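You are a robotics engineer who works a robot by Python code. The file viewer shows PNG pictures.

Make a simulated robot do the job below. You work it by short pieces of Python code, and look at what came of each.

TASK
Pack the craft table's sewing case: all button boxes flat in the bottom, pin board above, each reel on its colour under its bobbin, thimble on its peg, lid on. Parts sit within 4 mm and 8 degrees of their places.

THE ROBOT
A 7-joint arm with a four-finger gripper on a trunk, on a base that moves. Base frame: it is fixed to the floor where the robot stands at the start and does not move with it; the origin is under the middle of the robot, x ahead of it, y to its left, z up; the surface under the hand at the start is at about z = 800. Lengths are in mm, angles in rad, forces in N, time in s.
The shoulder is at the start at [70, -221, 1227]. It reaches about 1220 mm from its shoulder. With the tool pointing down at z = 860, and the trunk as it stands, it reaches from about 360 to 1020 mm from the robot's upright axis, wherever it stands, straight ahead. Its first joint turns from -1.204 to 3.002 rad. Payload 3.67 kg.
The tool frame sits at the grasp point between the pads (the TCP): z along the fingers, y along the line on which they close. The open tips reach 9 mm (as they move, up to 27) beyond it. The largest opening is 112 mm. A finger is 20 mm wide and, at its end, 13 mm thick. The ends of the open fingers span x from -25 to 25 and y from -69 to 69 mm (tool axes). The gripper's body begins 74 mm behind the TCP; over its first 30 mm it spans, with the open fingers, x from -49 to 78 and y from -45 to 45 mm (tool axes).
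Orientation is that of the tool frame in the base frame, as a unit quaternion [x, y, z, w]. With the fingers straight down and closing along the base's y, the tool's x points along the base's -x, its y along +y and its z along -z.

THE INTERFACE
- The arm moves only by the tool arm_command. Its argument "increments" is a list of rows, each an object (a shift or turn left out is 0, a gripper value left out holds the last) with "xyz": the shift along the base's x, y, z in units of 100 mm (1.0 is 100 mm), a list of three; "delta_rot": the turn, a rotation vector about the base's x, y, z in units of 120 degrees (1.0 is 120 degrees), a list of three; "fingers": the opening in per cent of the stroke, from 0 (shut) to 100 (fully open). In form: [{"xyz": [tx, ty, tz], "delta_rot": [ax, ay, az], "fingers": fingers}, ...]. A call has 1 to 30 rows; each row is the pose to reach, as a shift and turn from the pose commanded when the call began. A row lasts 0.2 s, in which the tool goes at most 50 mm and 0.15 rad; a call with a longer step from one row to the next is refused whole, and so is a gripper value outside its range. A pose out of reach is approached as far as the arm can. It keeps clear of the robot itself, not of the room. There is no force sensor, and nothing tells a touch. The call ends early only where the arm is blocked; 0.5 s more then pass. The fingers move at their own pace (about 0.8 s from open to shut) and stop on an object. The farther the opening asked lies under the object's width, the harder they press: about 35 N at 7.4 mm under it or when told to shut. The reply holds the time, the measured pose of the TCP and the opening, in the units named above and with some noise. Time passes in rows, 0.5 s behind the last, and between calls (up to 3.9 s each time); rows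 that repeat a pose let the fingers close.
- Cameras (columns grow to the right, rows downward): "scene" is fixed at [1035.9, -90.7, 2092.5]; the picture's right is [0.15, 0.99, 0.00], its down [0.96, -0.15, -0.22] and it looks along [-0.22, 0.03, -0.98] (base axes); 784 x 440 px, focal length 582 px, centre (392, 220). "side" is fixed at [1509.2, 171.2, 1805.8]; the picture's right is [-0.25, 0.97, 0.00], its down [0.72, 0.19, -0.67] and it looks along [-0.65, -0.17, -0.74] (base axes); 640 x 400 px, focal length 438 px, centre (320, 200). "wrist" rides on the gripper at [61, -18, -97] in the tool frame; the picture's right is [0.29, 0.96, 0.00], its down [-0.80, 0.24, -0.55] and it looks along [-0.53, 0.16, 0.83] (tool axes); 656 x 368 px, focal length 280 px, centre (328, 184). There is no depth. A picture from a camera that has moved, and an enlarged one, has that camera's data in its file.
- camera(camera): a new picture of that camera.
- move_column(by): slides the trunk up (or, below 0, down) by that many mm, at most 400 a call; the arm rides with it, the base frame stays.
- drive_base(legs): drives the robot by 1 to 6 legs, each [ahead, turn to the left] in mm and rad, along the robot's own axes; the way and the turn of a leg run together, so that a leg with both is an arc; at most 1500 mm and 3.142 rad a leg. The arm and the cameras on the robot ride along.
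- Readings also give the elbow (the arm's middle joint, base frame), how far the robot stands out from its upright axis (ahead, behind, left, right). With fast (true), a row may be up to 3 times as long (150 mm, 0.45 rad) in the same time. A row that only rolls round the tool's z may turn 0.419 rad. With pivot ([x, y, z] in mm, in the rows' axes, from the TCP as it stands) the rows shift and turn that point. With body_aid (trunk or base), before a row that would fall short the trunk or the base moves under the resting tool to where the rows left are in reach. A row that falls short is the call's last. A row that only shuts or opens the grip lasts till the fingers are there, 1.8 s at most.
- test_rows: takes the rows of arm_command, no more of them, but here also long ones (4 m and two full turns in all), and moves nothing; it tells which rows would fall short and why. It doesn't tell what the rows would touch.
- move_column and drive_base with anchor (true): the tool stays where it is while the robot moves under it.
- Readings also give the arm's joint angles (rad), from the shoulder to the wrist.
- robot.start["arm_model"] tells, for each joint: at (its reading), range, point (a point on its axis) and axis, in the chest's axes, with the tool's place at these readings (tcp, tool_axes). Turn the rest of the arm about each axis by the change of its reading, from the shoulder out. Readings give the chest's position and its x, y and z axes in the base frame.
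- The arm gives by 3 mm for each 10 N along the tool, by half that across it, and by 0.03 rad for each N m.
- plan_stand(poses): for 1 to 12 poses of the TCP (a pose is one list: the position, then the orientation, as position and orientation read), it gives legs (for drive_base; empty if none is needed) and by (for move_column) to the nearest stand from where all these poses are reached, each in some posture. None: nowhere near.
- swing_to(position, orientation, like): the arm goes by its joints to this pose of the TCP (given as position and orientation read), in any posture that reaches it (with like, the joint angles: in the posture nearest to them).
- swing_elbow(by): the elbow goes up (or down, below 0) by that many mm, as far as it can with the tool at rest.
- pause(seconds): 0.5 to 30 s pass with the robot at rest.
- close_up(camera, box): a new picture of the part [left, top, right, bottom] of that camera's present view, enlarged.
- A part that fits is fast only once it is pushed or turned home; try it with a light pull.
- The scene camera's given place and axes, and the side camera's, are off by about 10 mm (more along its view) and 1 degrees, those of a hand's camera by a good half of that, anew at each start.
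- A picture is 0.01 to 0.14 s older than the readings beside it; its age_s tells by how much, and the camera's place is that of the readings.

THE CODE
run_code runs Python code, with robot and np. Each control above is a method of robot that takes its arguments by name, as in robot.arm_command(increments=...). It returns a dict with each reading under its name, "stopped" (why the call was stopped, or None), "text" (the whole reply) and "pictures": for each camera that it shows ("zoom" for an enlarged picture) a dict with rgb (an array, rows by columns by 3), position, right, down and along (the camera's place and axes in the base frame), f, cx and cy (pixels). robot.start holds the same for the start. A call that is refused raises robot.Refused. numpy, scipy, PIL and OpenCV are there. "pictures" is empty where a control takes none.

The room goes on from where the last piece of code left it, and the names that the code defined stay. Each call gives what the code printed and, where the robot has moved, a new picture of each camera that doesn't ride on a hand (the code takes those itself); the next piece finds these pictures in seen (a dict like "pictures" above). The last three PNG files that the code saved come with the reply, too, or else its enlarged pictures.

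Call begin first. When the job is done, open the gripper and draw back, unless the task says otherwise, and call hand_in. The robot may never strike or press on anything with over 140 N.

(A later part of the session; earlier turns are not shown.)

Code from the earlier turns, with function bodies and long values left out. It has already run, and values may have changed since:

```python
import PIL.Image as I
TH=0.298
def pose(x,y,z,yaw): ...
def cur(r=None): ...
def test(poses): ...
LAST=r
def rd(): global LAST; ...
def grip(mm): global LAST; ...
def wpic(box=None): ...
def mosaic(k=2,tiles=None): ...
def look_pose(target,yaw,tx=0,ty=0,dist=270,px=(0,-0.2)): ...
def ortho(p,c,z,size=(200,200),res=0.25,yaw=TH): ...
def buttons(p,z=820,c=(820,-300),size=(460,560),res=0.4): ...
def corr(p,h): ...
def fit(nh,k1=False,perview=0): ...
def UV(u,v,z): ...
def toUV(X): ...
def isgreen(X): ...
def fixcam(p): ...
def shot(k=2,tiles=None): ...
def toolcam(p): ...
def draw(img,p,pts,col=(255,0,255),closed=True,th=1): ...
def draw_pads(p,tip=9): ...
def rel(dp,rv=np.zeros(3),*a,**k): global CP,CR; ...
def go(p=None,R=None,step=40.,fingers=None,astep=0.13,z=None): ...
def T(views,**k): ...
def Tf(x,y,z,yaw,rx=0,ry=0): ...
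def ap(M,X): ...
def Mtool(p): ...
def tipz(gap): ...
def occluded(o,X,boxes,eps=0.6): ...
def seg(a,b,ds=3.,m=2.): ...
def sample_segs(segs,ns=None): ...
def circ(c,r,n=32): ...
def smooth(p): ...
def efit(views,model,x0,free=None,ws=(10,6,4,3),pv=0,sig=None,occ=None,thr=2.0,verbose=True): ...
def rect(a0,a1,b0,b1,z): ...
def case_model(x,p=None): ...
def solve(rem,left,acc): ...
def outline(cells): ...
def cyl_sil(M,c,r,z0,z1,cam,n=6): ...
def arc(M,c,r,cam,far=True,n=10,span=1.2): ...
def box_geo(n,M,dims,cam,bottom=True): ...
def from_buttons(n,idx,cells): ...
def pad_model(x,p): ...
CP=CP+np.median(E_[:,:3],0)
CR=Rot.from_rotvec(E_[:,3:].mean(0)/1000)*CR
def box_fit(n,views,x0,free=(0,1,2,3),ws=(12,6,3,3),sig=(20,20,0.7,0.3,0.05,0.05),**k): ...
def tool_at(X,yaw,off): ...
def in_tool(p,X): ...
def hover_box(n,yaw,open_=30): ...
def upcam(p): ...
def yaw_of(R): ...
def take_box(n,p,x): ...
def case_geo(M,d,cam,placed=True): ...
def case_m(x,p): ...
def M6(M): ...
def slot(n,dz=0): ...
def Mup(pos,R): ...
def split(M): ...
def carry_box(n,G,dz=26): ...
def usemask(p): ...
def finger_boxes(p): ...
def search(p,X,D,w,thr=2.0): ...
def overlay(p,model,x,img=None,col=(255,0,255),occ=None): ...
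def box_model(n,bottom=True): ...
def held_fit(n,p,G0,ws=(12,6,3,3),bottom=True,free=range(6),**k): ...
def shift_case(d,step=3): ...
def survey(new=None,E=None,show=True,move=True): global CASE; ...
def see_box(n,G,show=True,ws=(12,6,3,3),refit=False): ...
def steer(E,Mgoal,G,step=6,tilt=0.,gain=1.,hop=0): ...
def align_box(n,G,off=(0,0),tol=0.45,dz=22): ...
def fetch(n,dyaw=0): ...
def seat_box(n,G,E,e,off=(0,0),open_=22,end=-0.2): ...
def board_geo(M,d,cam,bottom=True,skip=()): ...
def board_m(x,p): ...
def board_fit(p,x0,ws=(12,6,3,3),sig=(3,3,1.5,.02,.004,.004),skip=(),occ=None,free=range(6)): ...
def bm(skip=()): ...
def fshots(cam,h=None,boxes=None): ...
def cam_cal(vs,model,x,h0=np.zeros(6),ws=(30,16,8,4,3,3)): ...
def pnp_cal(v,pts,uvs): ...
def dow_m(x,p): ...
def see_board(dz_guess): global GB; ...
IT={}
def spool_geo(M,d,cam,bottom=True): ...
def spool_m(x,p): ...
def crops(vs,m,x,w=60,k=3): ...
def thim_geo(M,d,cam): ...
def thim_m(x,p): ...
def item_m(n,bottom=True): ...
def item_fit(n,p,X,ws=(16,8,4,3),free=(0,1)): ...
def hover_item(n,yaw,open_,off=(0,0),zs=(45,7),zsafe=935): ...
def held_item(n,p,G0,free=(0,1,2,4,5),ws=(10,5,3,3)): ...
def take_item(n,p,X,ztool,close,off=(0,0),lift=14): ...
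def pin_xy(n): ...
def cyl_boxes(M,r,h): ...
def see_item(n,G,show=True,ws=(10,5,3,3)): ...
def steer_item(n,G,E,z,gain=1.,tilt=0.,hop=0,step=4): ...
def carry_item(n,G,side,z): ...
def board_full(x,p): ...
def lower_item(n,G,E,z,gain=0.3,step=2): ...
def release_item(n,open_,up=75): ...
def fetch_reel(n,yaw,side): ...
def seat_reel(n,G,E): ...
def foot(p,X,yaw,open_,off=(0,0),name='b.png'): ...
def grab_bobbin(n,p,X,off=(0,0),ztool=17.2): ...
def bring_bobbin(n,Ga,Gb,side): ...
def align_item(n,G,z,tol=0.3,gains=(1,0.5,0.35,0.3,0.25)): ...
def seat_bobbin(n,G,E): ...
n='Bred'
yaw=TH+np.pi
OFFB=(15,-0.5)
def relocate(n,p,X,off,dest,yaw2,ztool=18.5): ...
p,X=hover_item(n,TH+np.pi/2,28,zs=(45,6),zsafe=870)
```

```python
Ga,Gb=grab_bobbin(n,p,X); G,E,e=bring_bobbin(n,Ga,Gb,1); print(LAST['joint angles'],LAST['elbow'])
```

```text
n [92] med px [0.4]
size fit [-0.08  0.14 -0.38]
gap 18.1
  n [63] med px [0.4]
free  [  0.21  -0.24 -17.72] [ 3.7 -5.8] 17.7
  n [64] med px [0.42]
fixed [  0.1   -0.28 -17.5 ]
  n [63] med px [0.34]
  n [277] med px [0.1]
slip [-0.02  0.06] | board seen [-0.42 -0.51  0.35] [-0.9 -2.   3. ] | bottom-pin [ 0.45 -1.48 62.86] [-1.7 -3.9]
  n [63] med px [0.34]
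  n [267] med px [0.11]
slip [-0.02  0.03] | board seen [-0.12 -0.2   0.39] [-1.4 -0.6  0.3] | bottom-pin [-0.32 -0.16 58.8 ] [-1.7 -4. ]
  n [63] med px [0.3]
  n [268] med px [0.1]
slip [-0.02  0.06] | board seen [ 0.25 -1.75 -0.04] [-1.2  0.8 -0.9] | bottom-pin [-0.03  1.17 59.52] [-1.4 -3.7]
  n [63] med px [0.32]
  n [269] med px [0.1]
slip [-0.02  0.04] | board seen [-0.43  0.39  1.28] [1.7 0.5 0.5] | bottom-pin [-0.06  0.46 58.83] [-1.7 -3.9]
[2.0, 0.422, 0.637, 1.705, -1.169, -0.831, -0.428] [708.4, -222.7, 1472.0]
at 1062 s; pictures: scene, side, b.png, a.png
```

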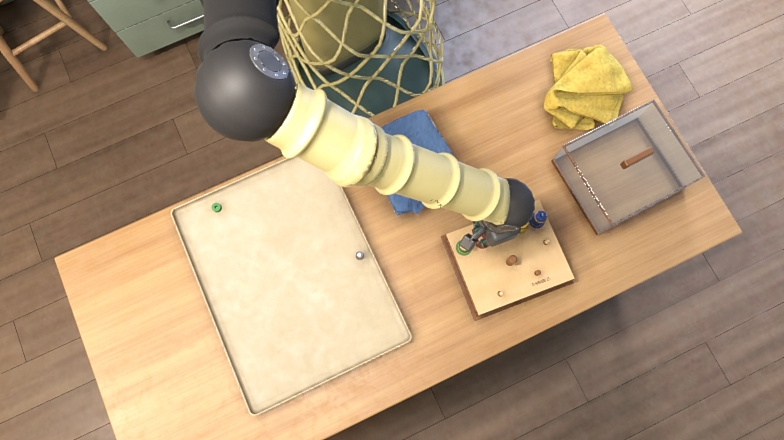

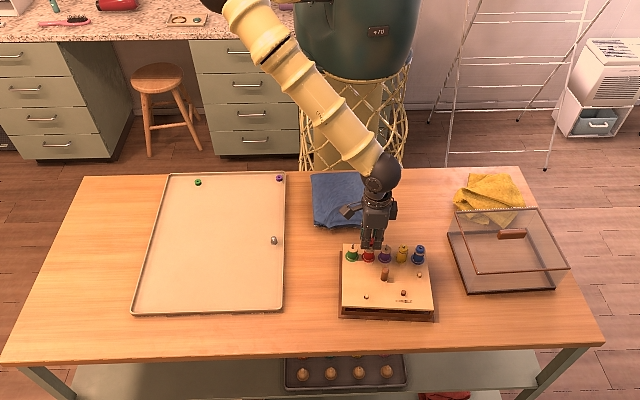

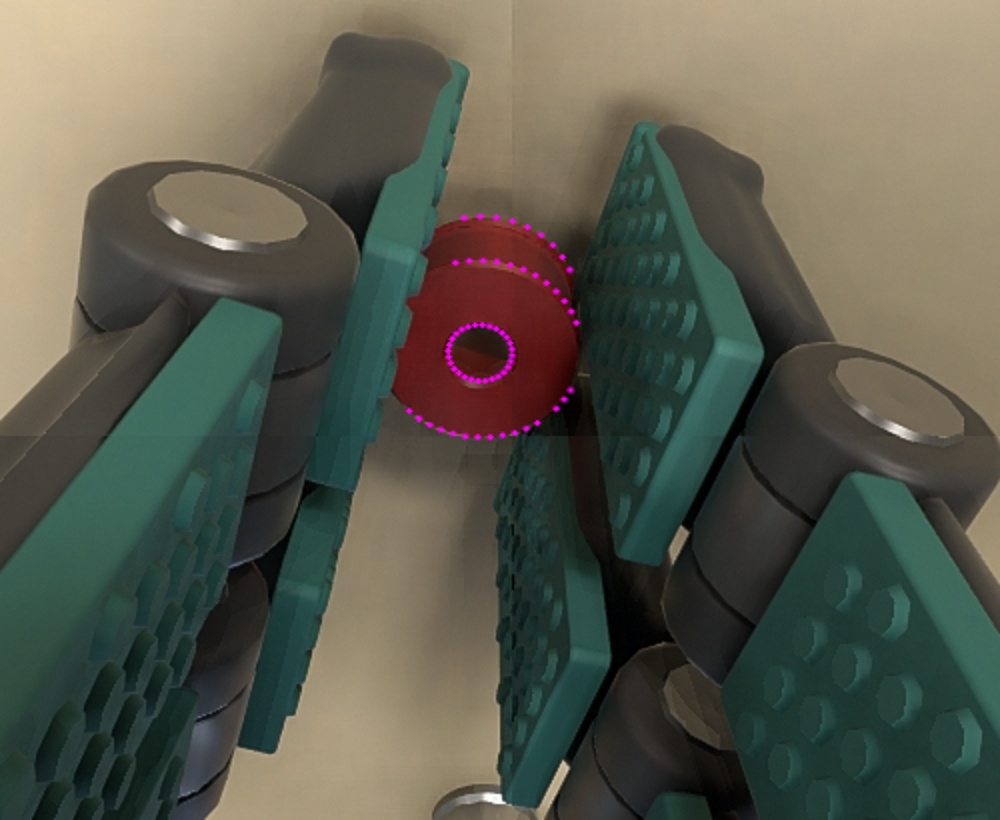

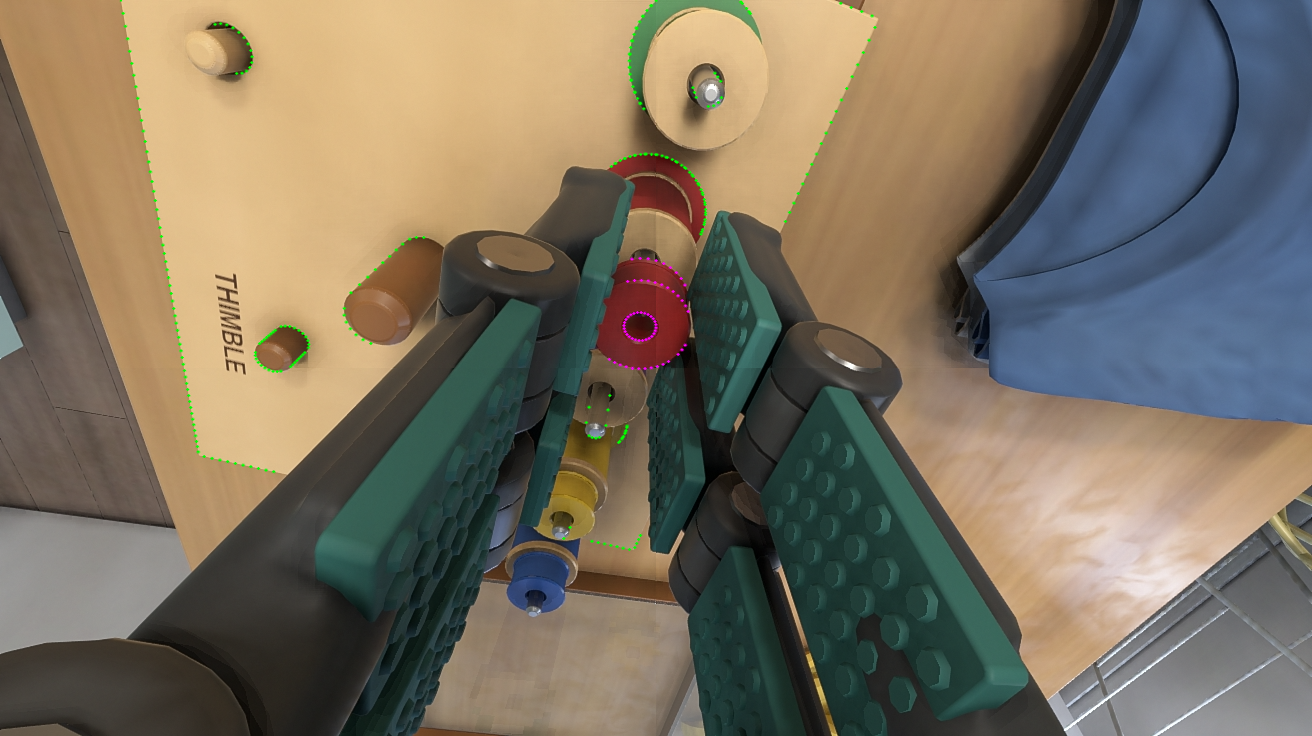

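```python
seat_bobbin(n,G,E)
go(z=990); go(UV(700,-450,990),TH)
LAST=robot.swing_elbow(by=120); print(LAST['elbow'],LAST['joint angles'],np.array(LAST['position'])-CP)
n='Bgreen'; X=IT[n]; yaw=TH; go([X[0],X[1],950],yaw,fingers=100)
go(tool_at(X+[0,0,60],yaw,[0,0,10]),step=25); p=shot(2); X=item_fit(n,p,X,ws=(24,12,6,3,3)); print(toUV(X),X-IT[n]); IT[n]=X
foot(p,X,yaw,27,name='a.png')
```

```text
n [63] med px [0.3]
  n [264] med px [0.1]
slip [-0.03  0.08] | board seen [-0.6   0.42  1.04] [-0.4  0.7  0.4] | bottom-pin [-0.31  0.61 51.8 ] [-1.6 -3.9]
  n [64] med px [0.34]
  n [257] med px [0.09]
slip [-0.01  0.17] | board seen [0.71 0.17 0.98] [-0.7 -0.   0.8] | bottom-pin [-0.4   0.03 44.79] [-1.6 -3.7]
  n [63] med px [0.52]
  n [248] med px [0.09]
slip [-0.04 -0.01] | board seen [-0.62  0.76 -0.38] [-0.7  0.   0. ] | bottom-pin [-0.08 -0.21 37.97] [-1.4 -3.8]
open 26.7
[602.6, -253.4, 1648.8] [2.44, 0.332, -0.278, 2.03, -0.176, -0.353, -0.134] [ 1.33  0.14 -1.1 ]
  n [92] med px [0.31]
[ 482.14 -620.36  814.8 ] [-1.12  1.16  0.  ]
at 1086 s; pictures: scene, side, b.png, a.png
```

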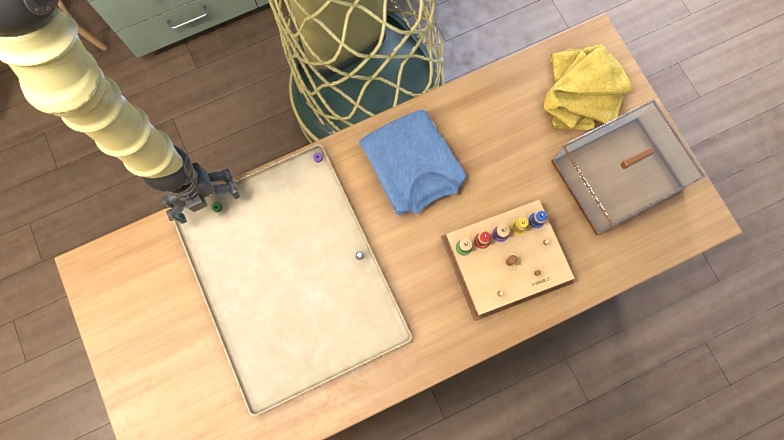

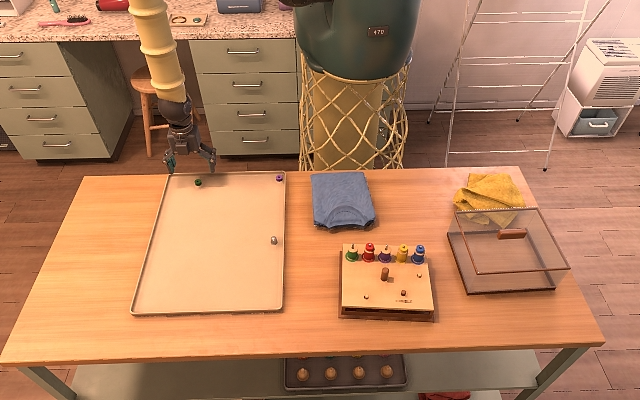

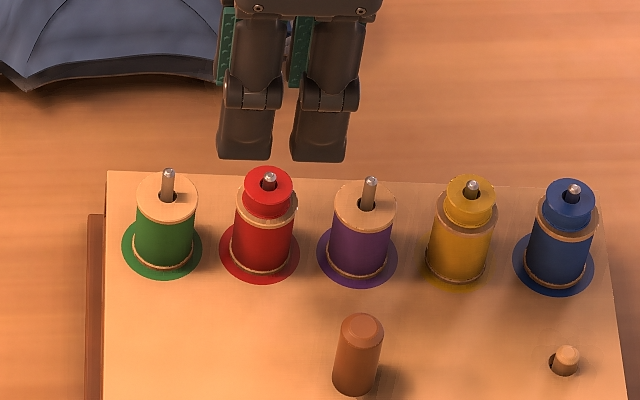

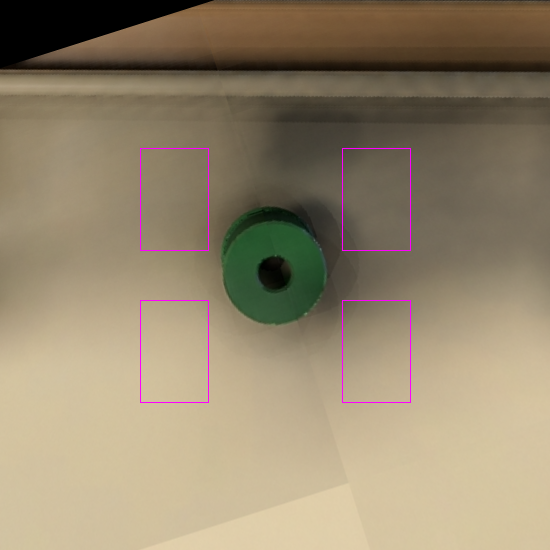

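```python
p,X=hover_item(n,TH,28,zs=(40,6),zsafe=870)
Ga,Gb=grab_bobbin(n,p,X); G,E,e=bring_bobbin(n,Ga,Gb,1)
```

```text
n [92] med px [0.25]
Bgreen moved [-0.16 -1.35  0.  ] in tool [-1.16 -0.38 64.44]
  n [92] med px [0.37]
Bgreen moved [-0.56  0.57  0.  ] in tool [-1.52  1.46 30.71]
  n [92] med px [0.37]
size fit [ 0.59  0.28 -1.32]
gap 17.9
  n [63] med px [0.29]
free  [  0.35  -0.26 -17.78] [  5.  -10.8] 17.9
  n [64] med px [0.4]
fixed [  0.1   -0.32 -17.31]
  n [64] med px [0.25]
  n [198] med px [0.06]
slip [0.02 0.01] | board seen [-1.1   0.05 -0.57] [ 1.  -1.2  0. ] | bottom-pin [-0.3  -1.39 63.12] [ 2.1 -0.8]
  n [64] med px [0.32]
  n [199] med px [0.07]
slip [ 0.02 -0.01] | board seen [-0.54  0.21 -0.43] [-1.  -0.4  0.1] | bottom-pin [-0.15  0.3  59.11] [ 2.1 -0.6]
  n [64] med px [0.25]
  n [197] med px [0.07]
slip [0.02 0.  ] | board seen [-2.17  0.46  0.78] [-0.3  1.2  0.3] | bottom-pin [ 0.5   0.53 59.85] [ 2.2 -0.5]
  n [64] med px [0.29]
  n [197] med px [0.06]
slip [ 0.02 -0.01] | board seen [-1.26  0.71 -0.7 ] [-0.4  0.4  0.9] | bottom-pin [ 0.3   0.16 57.71] [ 2.3 -0.4]
at 1121 s; pictures: scene, side, b.png, a.png
```

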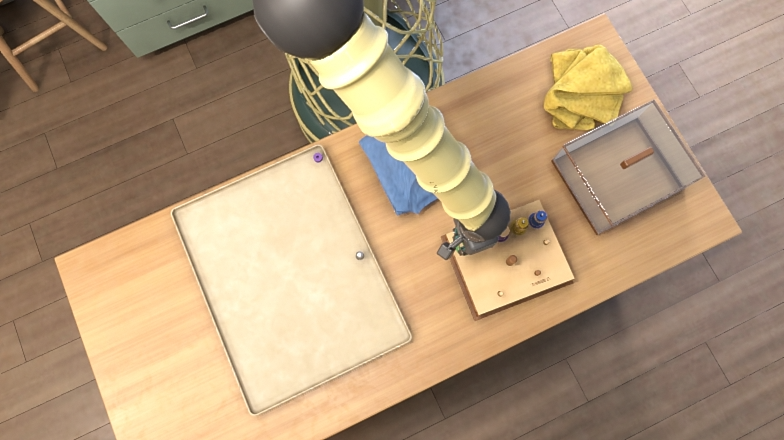

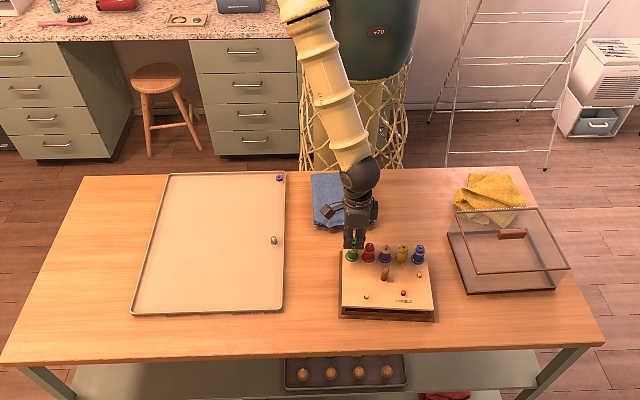

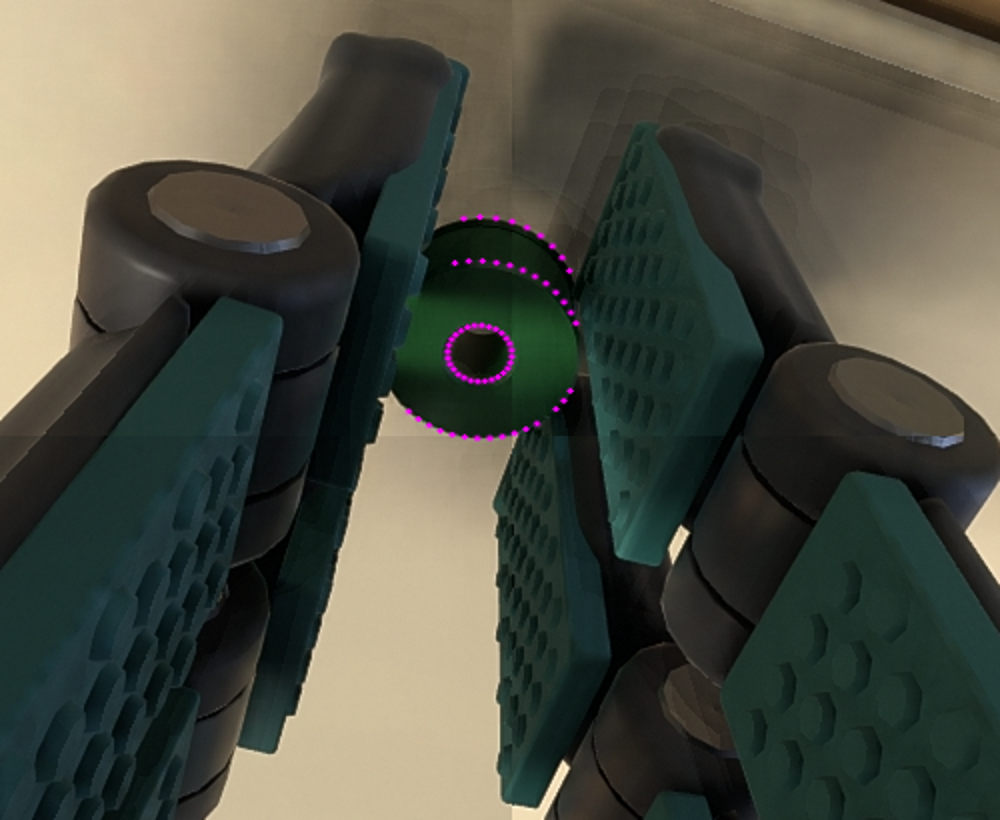

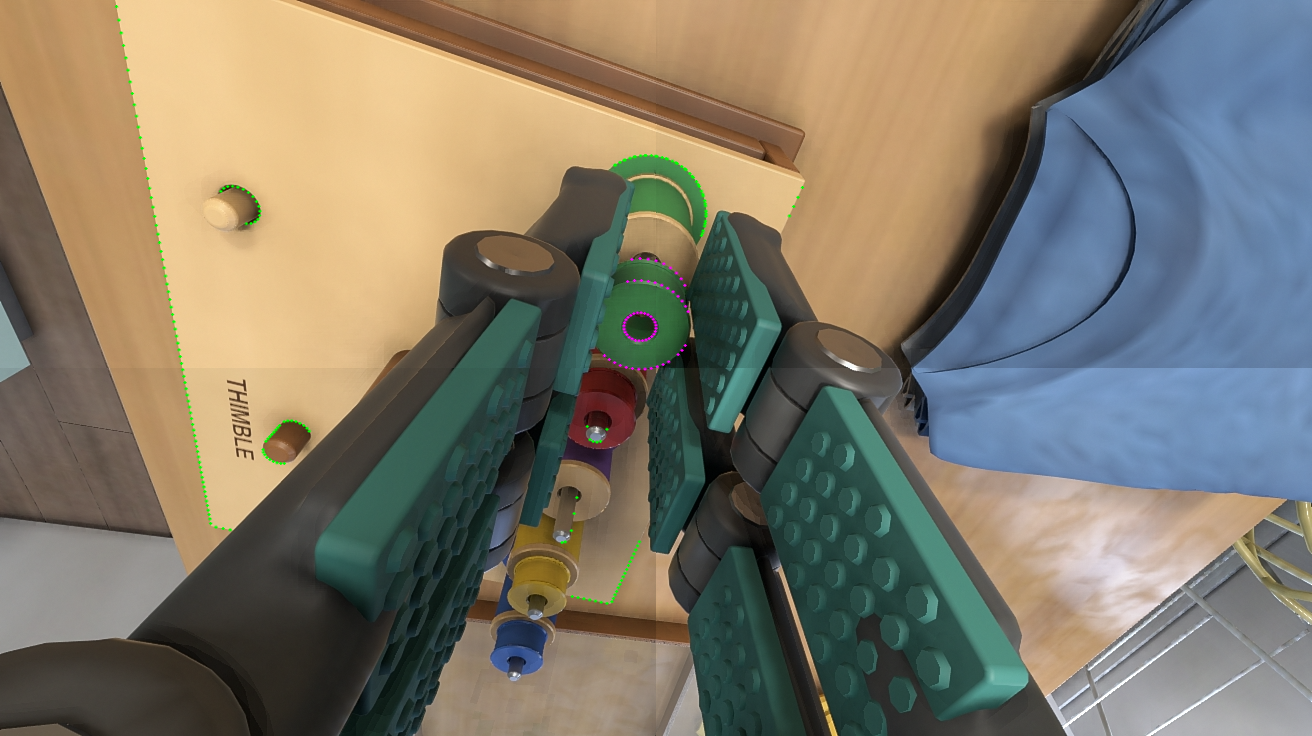

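```python
seat_bobbin(n,G,E)
n='Bpurple'; yaw=TH-np.pi/2+np.radians(31); OFFB=(21.5,0); X=IT[n]
go(z=990); go(UV(640,-400,960),yaw); go(UV(600,-400,880),fingers=100)
print(test([(*tool_at(X+[0,0,55],yaw,[21.5,0,10]),yaw),(*tool_at(X,yaw,[21.5,0,19]),yaw)]))
go(tool_at(X+[0,0,55],yaw,[21.5,0,10]),step=20); p=shot(2); X=item_fit(n,p,X,ws=(24,12,6,3,3)); print(toUV(X),X-IT[n]); IT[n]=X
foot(p,X,yaw,24.5,off=OFFB,name='a.png'); PC=p
```

```text
n [64] med px [0.32]
  n [195] med px [0.07]
slip [0.04 0.01] | board seen [-0.7  -0.84  1.24] [-0.6 -1.2  0.6] | bottom-pin [ 0.46  0.4  52.34] [ 2.2 -0.3]
  n [63] med px [0.35]
  n [191] med px [0.06]
slip [0.03 0.06] | board seen [-1.17  0.54  0.52] [-1.  -1.3 -0.9] | bottom-pin [ 0.08  0.08 44.54] [ 2.2 -0.4]
  n [63] med px [0.41]
  n [195] med px [0.07]
slip [ 0.04 -0.03] | board seen [-1.05  0.11  1.83] [-1.9  1.   0.2] | bottom-pin [-0.18  0.34 38.59] [ 2.4 -0.4]
open 26.7
every row is in reach
  n [92] med px [0.37]
[ 472.16 -364.02  814.9 ] [-1.68 -1.34  0.  ]
at 1143 s; pictures: scene, side, b.png, a.png
```

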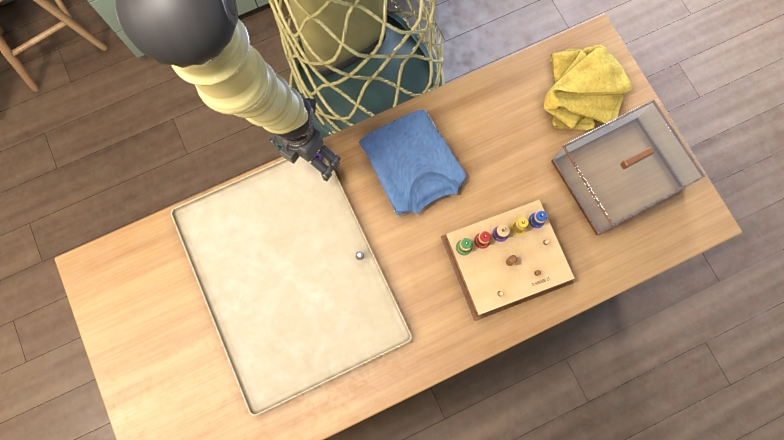

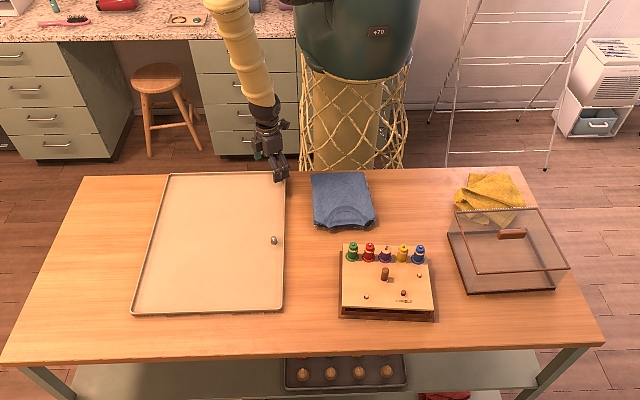

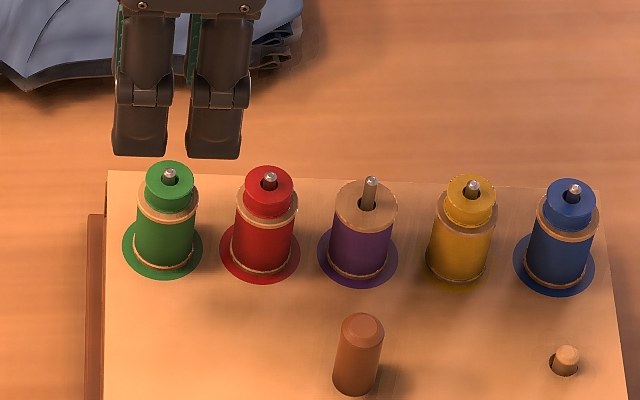

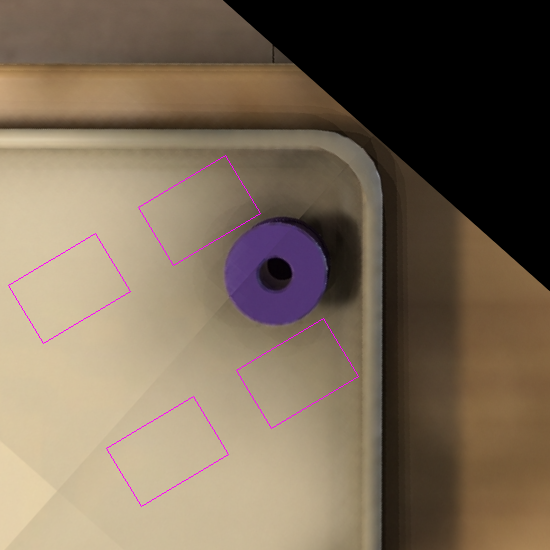

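```python
OFFB=(22.5,0); grip(24)
def rel_bobbin():
    p=shot(2); t=upcam(p); X=item_fit(n,p,IT[n],ws=(12,6,3,3)); x,_,_=efit([p],item_m(n),np.r_[X,0,0,0],(0,1,2),ws=(4,3,3),verbose=False)
    k=in_tool(p,0.3*X+0.7*x[:3]); print('in tool',k,'size fit dz',round(x[2]-X[2],2),LAST['finger_gap'],np.array(LAST['position'])-CP)
    I.fromarray(overlay(p,item_m(n),x)).save('a.png'); return k
go(tool_at(X+[0,0,8],yaw,[*OFFB,26.4]),step=8); k=rel_bobbin()
go(CP+CR.apply(k-[*OFFB,30.5]),step=3); k=rel_bobbin()
```

```text
n [92] med px [0.33]
in tool [22.99  1.65 33.61] size fit dz -0.25 23.4 [ 0.03 -0.12 -0.7 ]
  n [91] med px [0.42]
in tool [22.95  0.21 30.59] size fit dz 0.21 23.4 [ 0.2  -0.98 -0.19]
at 1149 s; pictures: scene, side, a.png
```

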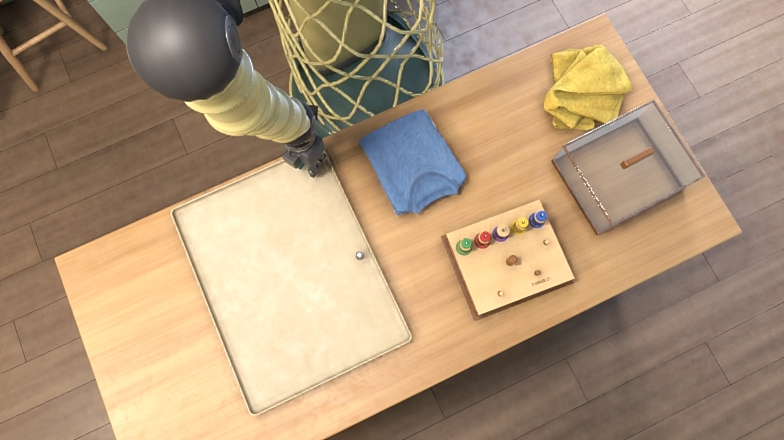

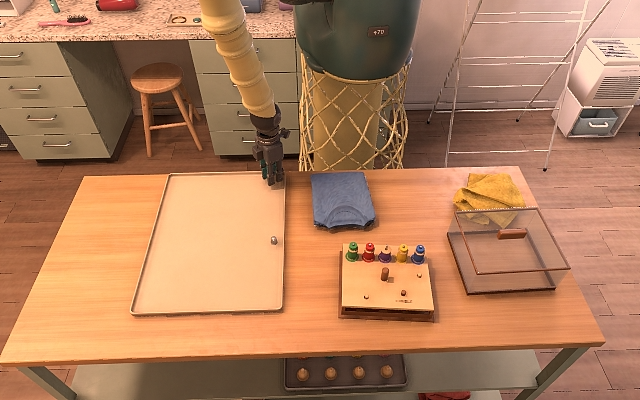

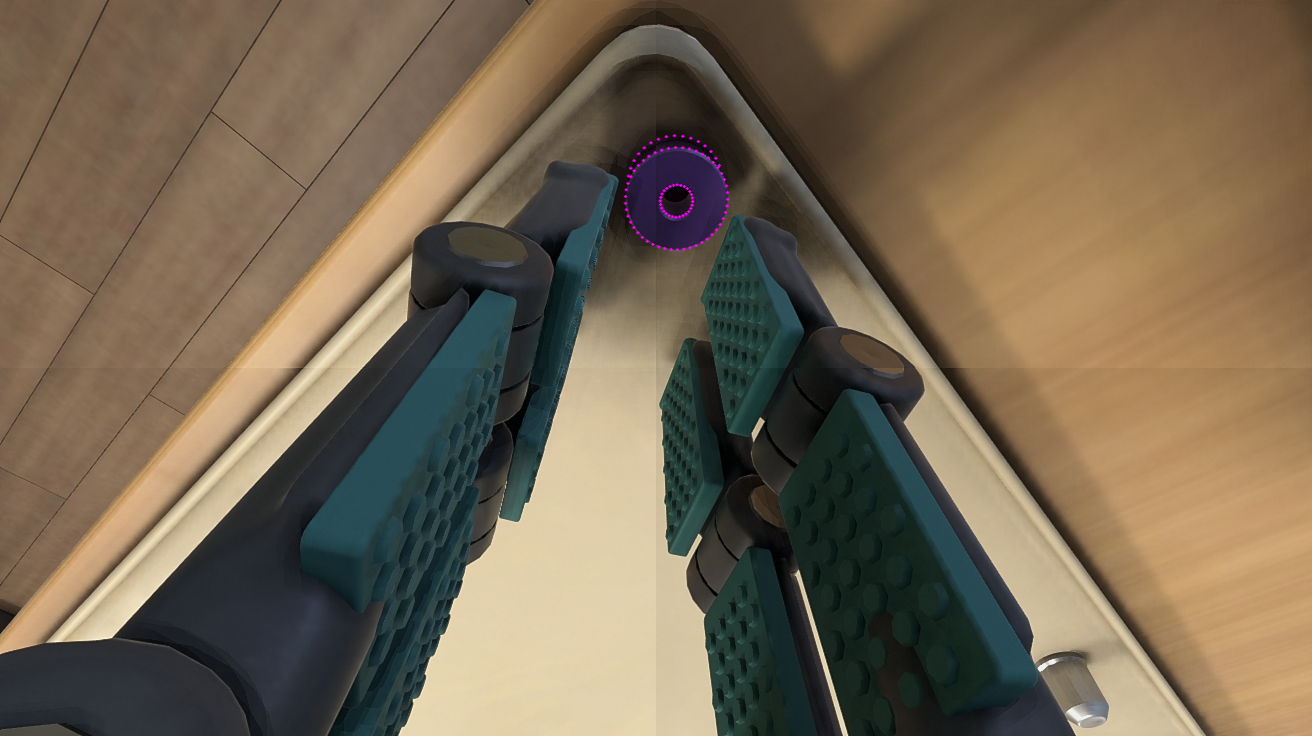

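```python
OFFB=(21.7,0)
go(CP+CR.apply((k-[*OFFB,23.5])*[0.9,0.5,1]),step=1.5); k=rel_bobbin()
assert abs(k[2]-23.5)<1.6
go(CP+CR.apply((k-[*OFFB,19.5])*[0.5,0.5,1]),step=1.5); k=rel_bobbin()
```

```text
n [92] med px [0.42]
in tool [21.88 -0.21 23.25] size fit dz 0.55 23.4 [ 0.27 -1.11 -0.8 ]
  n [92] med px [0.37]
in tool [21.35  0.25 19.11] size fit dz -0.85 23.4 [-0.39 -1.49  0.65]
at 1153 s; pictures: scene, side, a.png
```

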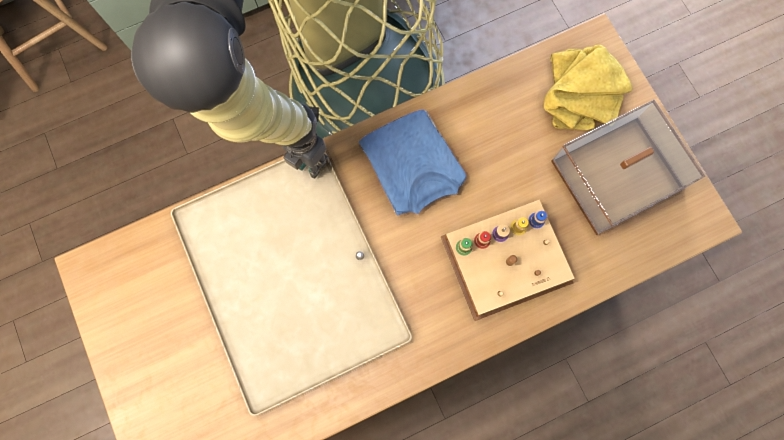

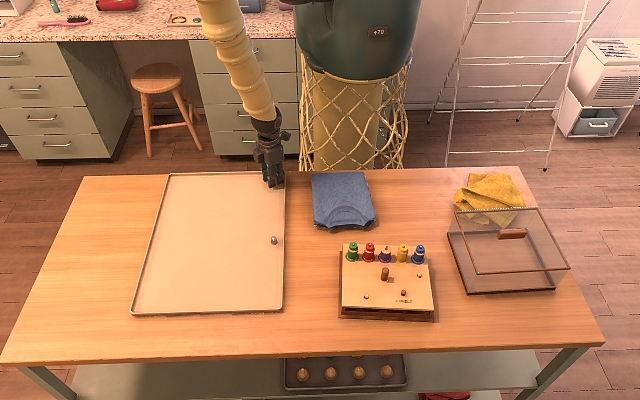

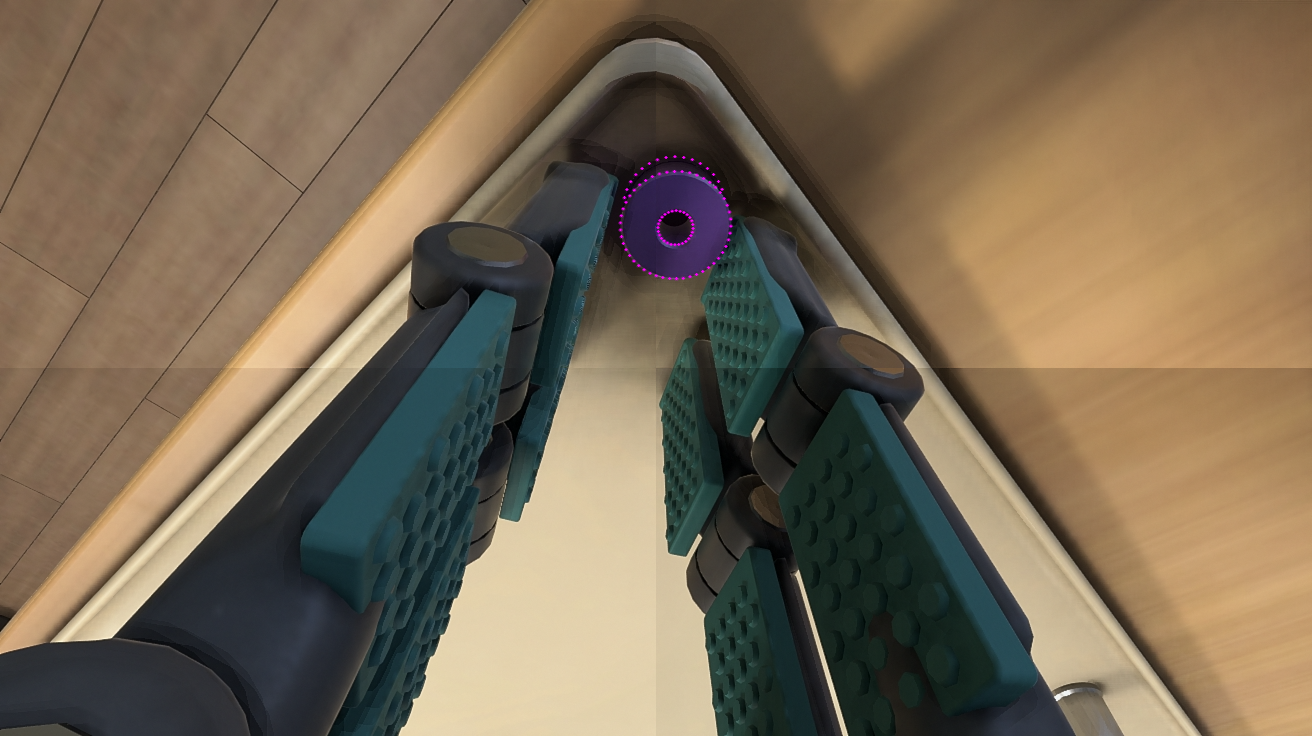

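```python
print(grip(16)); rd(); z0=CP[2]
go(CP+[0,0,4],step=2); k=rel_bobbin(); assert 20<LAST['finger_gap']<22 and abs(k[2]-19.2)<2
dest=UV(600,-470,0)
go(tool_at([dest[0],dest[1],CP[2]],yaw,[k[0],k[1],0]),step=12); k2=rel_bobbin() if False else None
go(z=z0-0.3,step=1.5); print('open',grip(30)); rd(); go(CP+[0,0,45],step=10)
IT[n]=np.array([dest[0],dest[1],814.8])
p,X=hover_item(n,TH,28,zs=(40,6),zsafe=870)
```

```text
20.9
  n [77] med px [0.55]
in tool [21.03 -0.12 20.71] size fit dz 1.7 20.9 [-0.89  0.11 -0.65]
open 30.1
  n [92] med px [0.21]
Bpurple moved [ 0.79 -0.35  0.  ] in tool [-0.46  0.43 64.  ]
  n [89] med px [0.56]
Bpurple moved [-0.28 -0.32  0.  ] in tool [-0.    0.73 30.61]
at 1174 s; pictures: scene, side, a.png
```

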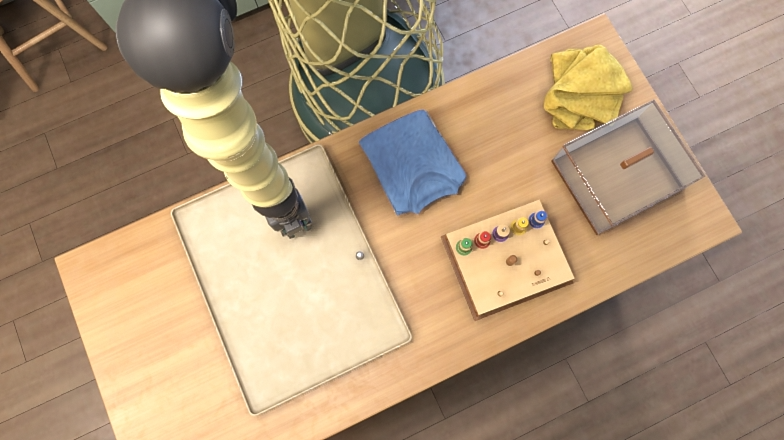

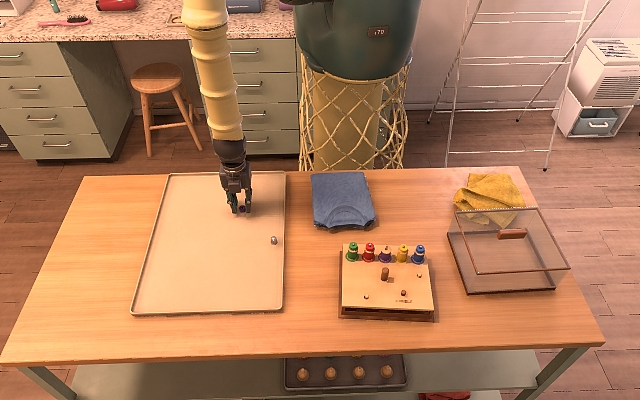

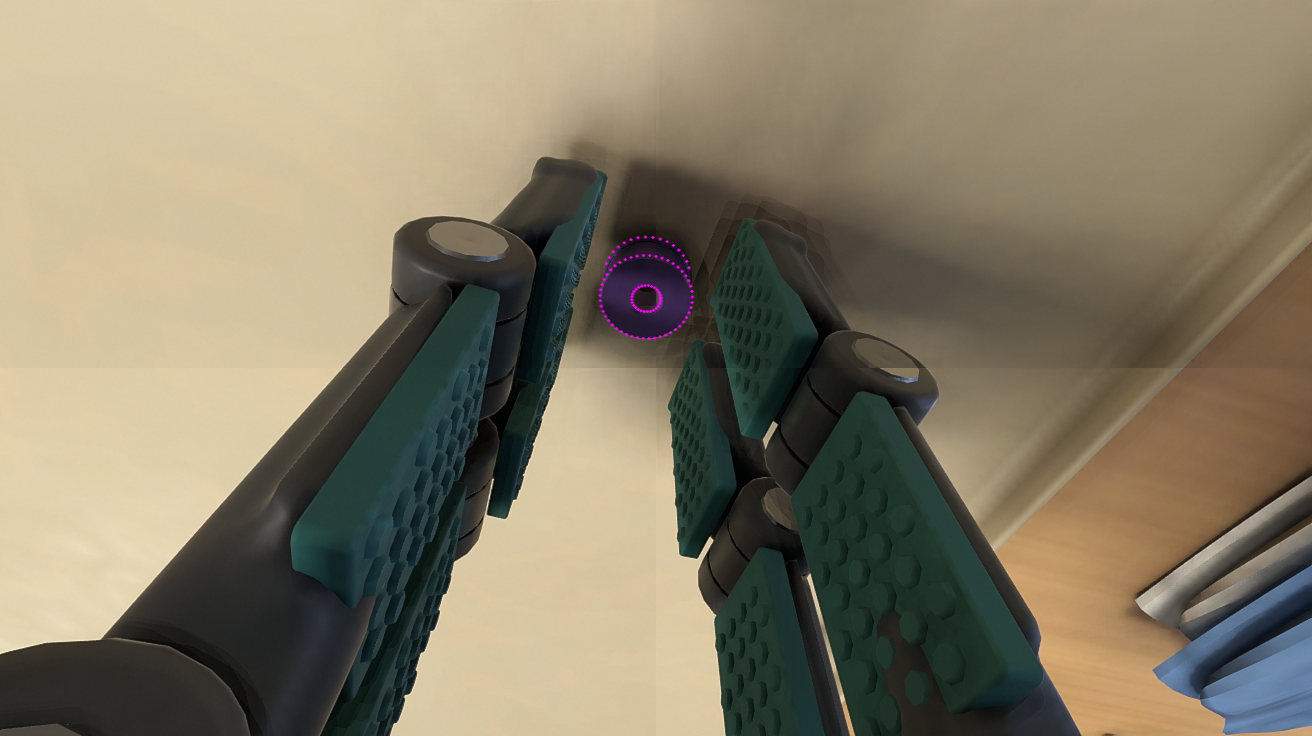

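```python
Ga,Gb=grab_bobbin(n,p,X); G,E,e=bring_bobbin(n,Ga,Gb,1)
```

```text
n [91] med px [0.61]
size fit [ 0.44  0.24 -1.03]
gap 18.0
  n [62] med px [0.41]
free  [  0.42  -0.3  -17.84] [ 8.3 -3.8] 18.0
  n [64] med px [0.52]
fixed [  0.1   -0.39 -17.27]
  n [64] med px [0.28]
  n [246] med px [0.1]
slip [ 0.09 -0.02] | board seen [0.19 0.61 0.95] [-0.9  0.8 -0.1] | bottom-pin [ 0.06 -1.27 63.47] [ 1.6 -0.3]
  n [64] med px [0.33]
  n [241] med px [0.09]
slip [ 0.07 -0.09] | board seen [-0.48 -0.1   1.39] [-2.3  0.4 -0.1] | bottom-pin [-0.08 -0.44 58.09] [ 1.5 -0.4]
  n [64] med px [0.28]
  n [242] med px [0.1]
slip [ 0.08 -0.07] | board seen [-0.15  0.27 -0.14] [-2.8  1.4  0.5] | bottom-pin [ 0.38 -0.02 59.18] [ 1.5 -0.3]
at 1198 s; pictures: scene, side, b.png, a.png
```

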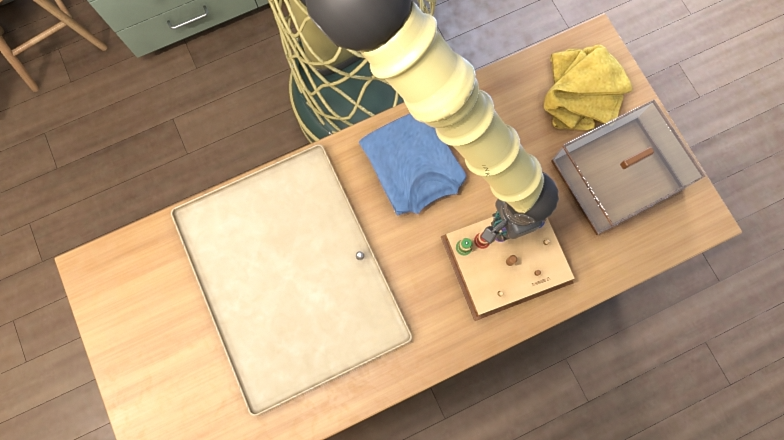

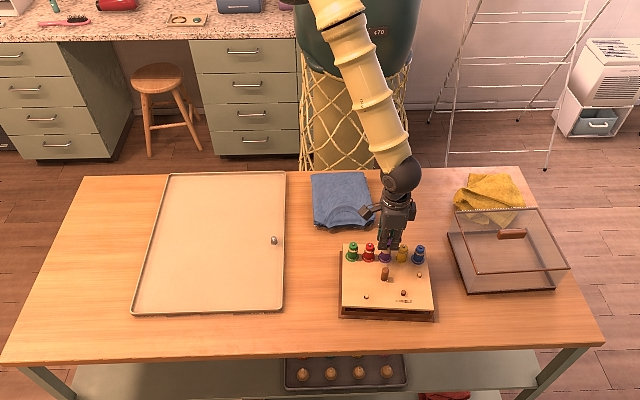

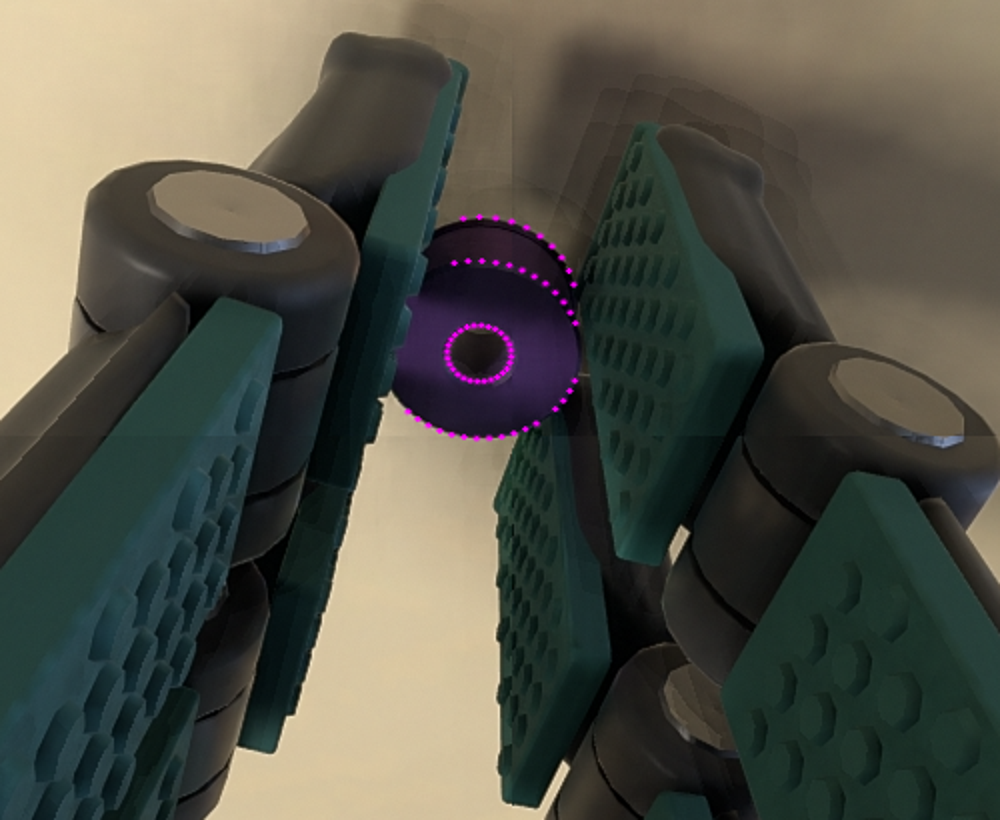

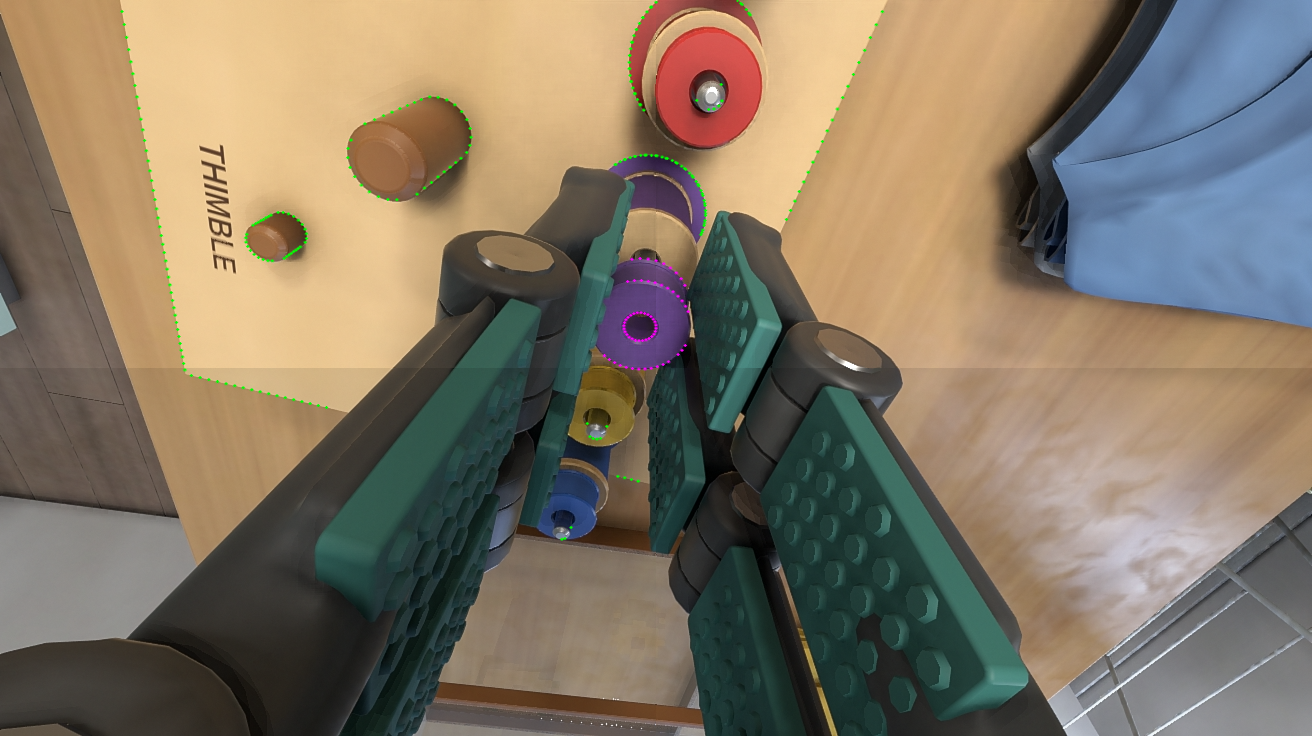

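```python
seat_bobbin(n,G,E)
n='thimble'; X=IT[n]; yaw=TH; go(z=990); go([X[0],X[1],960],yaw,fingers=100)
go(tool_at(X+[0,0,50],yaw,[0,0,10]),step=25); p=shot(2); X=item_fit(n,p,X,ws=(16,10,6,3,3)); print(toUV(X),X-IT[n]); IT[n]=X
foot(p,X,yaw,20,name='c.png'); I.fromarray(crops([p],item_m(n),np.r_[X,0,0,0],w=70,k=4)).save('a.png')
```

```text
n [64] med px [0.28]
  n [231] med px [0.09]
slip [ 0.08 -0.06] | board seen [-0.56  0.46 -0.06] [-2.5 -0.9 -0.5] | bottom-pin [-0.58  0.03 51.83] [ 1.1 -0.7]
  n [64] med px [0.33]
  n [236] med px [0.1]
slip [ 0.1  -0.01] | board seen [-0.75 -0.09  0.35] [-1.  -0.1  1.2] | bottom-pin [-0.34  0.   44.35] [ 1.1 -0.2]
  n [63] med px [0.49]
  n [223] med px [0.09]
slip [ 0.07 -0.06] | board seen [0.1  0.23 0.97] [-1.2 -0.3 -0.9] | bottom-pin [-0.19  0.33 38.35] [ 1.  -0.8]
open 27.0
  n [64] med px [0.56]
[ 726.59 -372.53  825.91] [1.34 0.09 0.  ]
at 1218 s; pictures: scene, side, b.png, c.png, a.png
```

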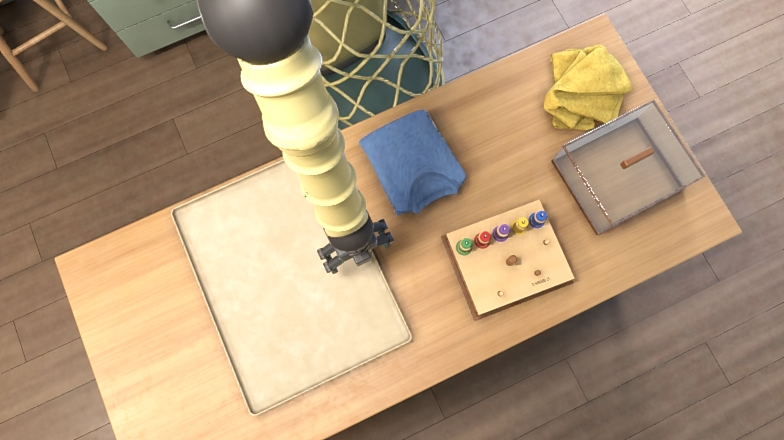

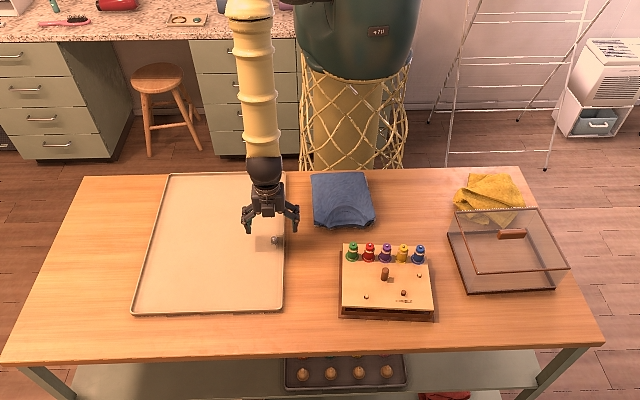

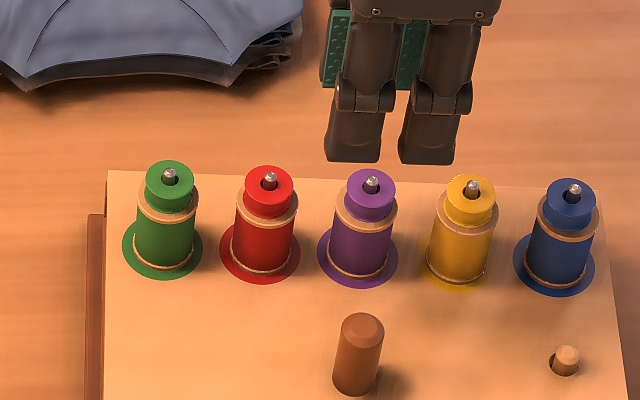

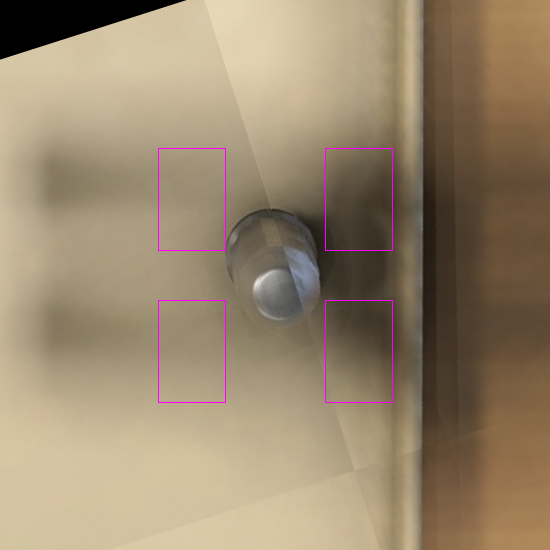

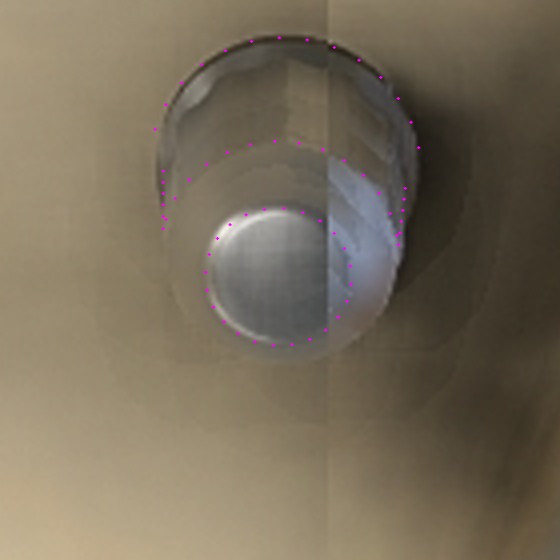

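```python
grip(20)
def rel_thim():
    p=shot(2); X=item_fit(n,p,IT[n],ws=(12,6,3,3)); k=in_tool(p,X); print('in tool',k,LAST['finger_gap'],np.array(LAST['position'])-CP,p['tcp']-CP)
    I.fromarray(overlay(p,item_m(n),np.r_[X,0,0,0])[130:500,420:900]).resize((960,740)).save('a.png'); return k
go(tool_at(X+[0,0,6],yaw,[0,0,26.6]),step=8); k=rel_thim()
go(CP+CR.apply((k-[0,0.2,20])*[.8,.8,1]),step=3); k=rel_thim()
assert np.abs(k[:2]).max()<1.6
go(CP+CR.apply((k-[0,0.2,9.5])*[.5,.5,1]),step=2); k=rel_thim()
```

```text
n [50] med px [0.71]
in tool [-0.65  0.5  31.95] 19.8 [-0.75  0.07 -1.61] [-1.55 -1.29 -0.65]
  n [49] med px [0.53]
in tool [-0.13  0.8  19.85] 19.8 [-0.47 -1.21 -1.76] [-0.42 -0.8  -0.8 ]
  n [50] med px [0.54]
in tool [-0.04 -0.5   8.3 ] 19.8 [-0.95 -0.22 -1.71] [-1.07  0.05 -1.99]
at 1227 s; pictures: scene, side, a.png
```

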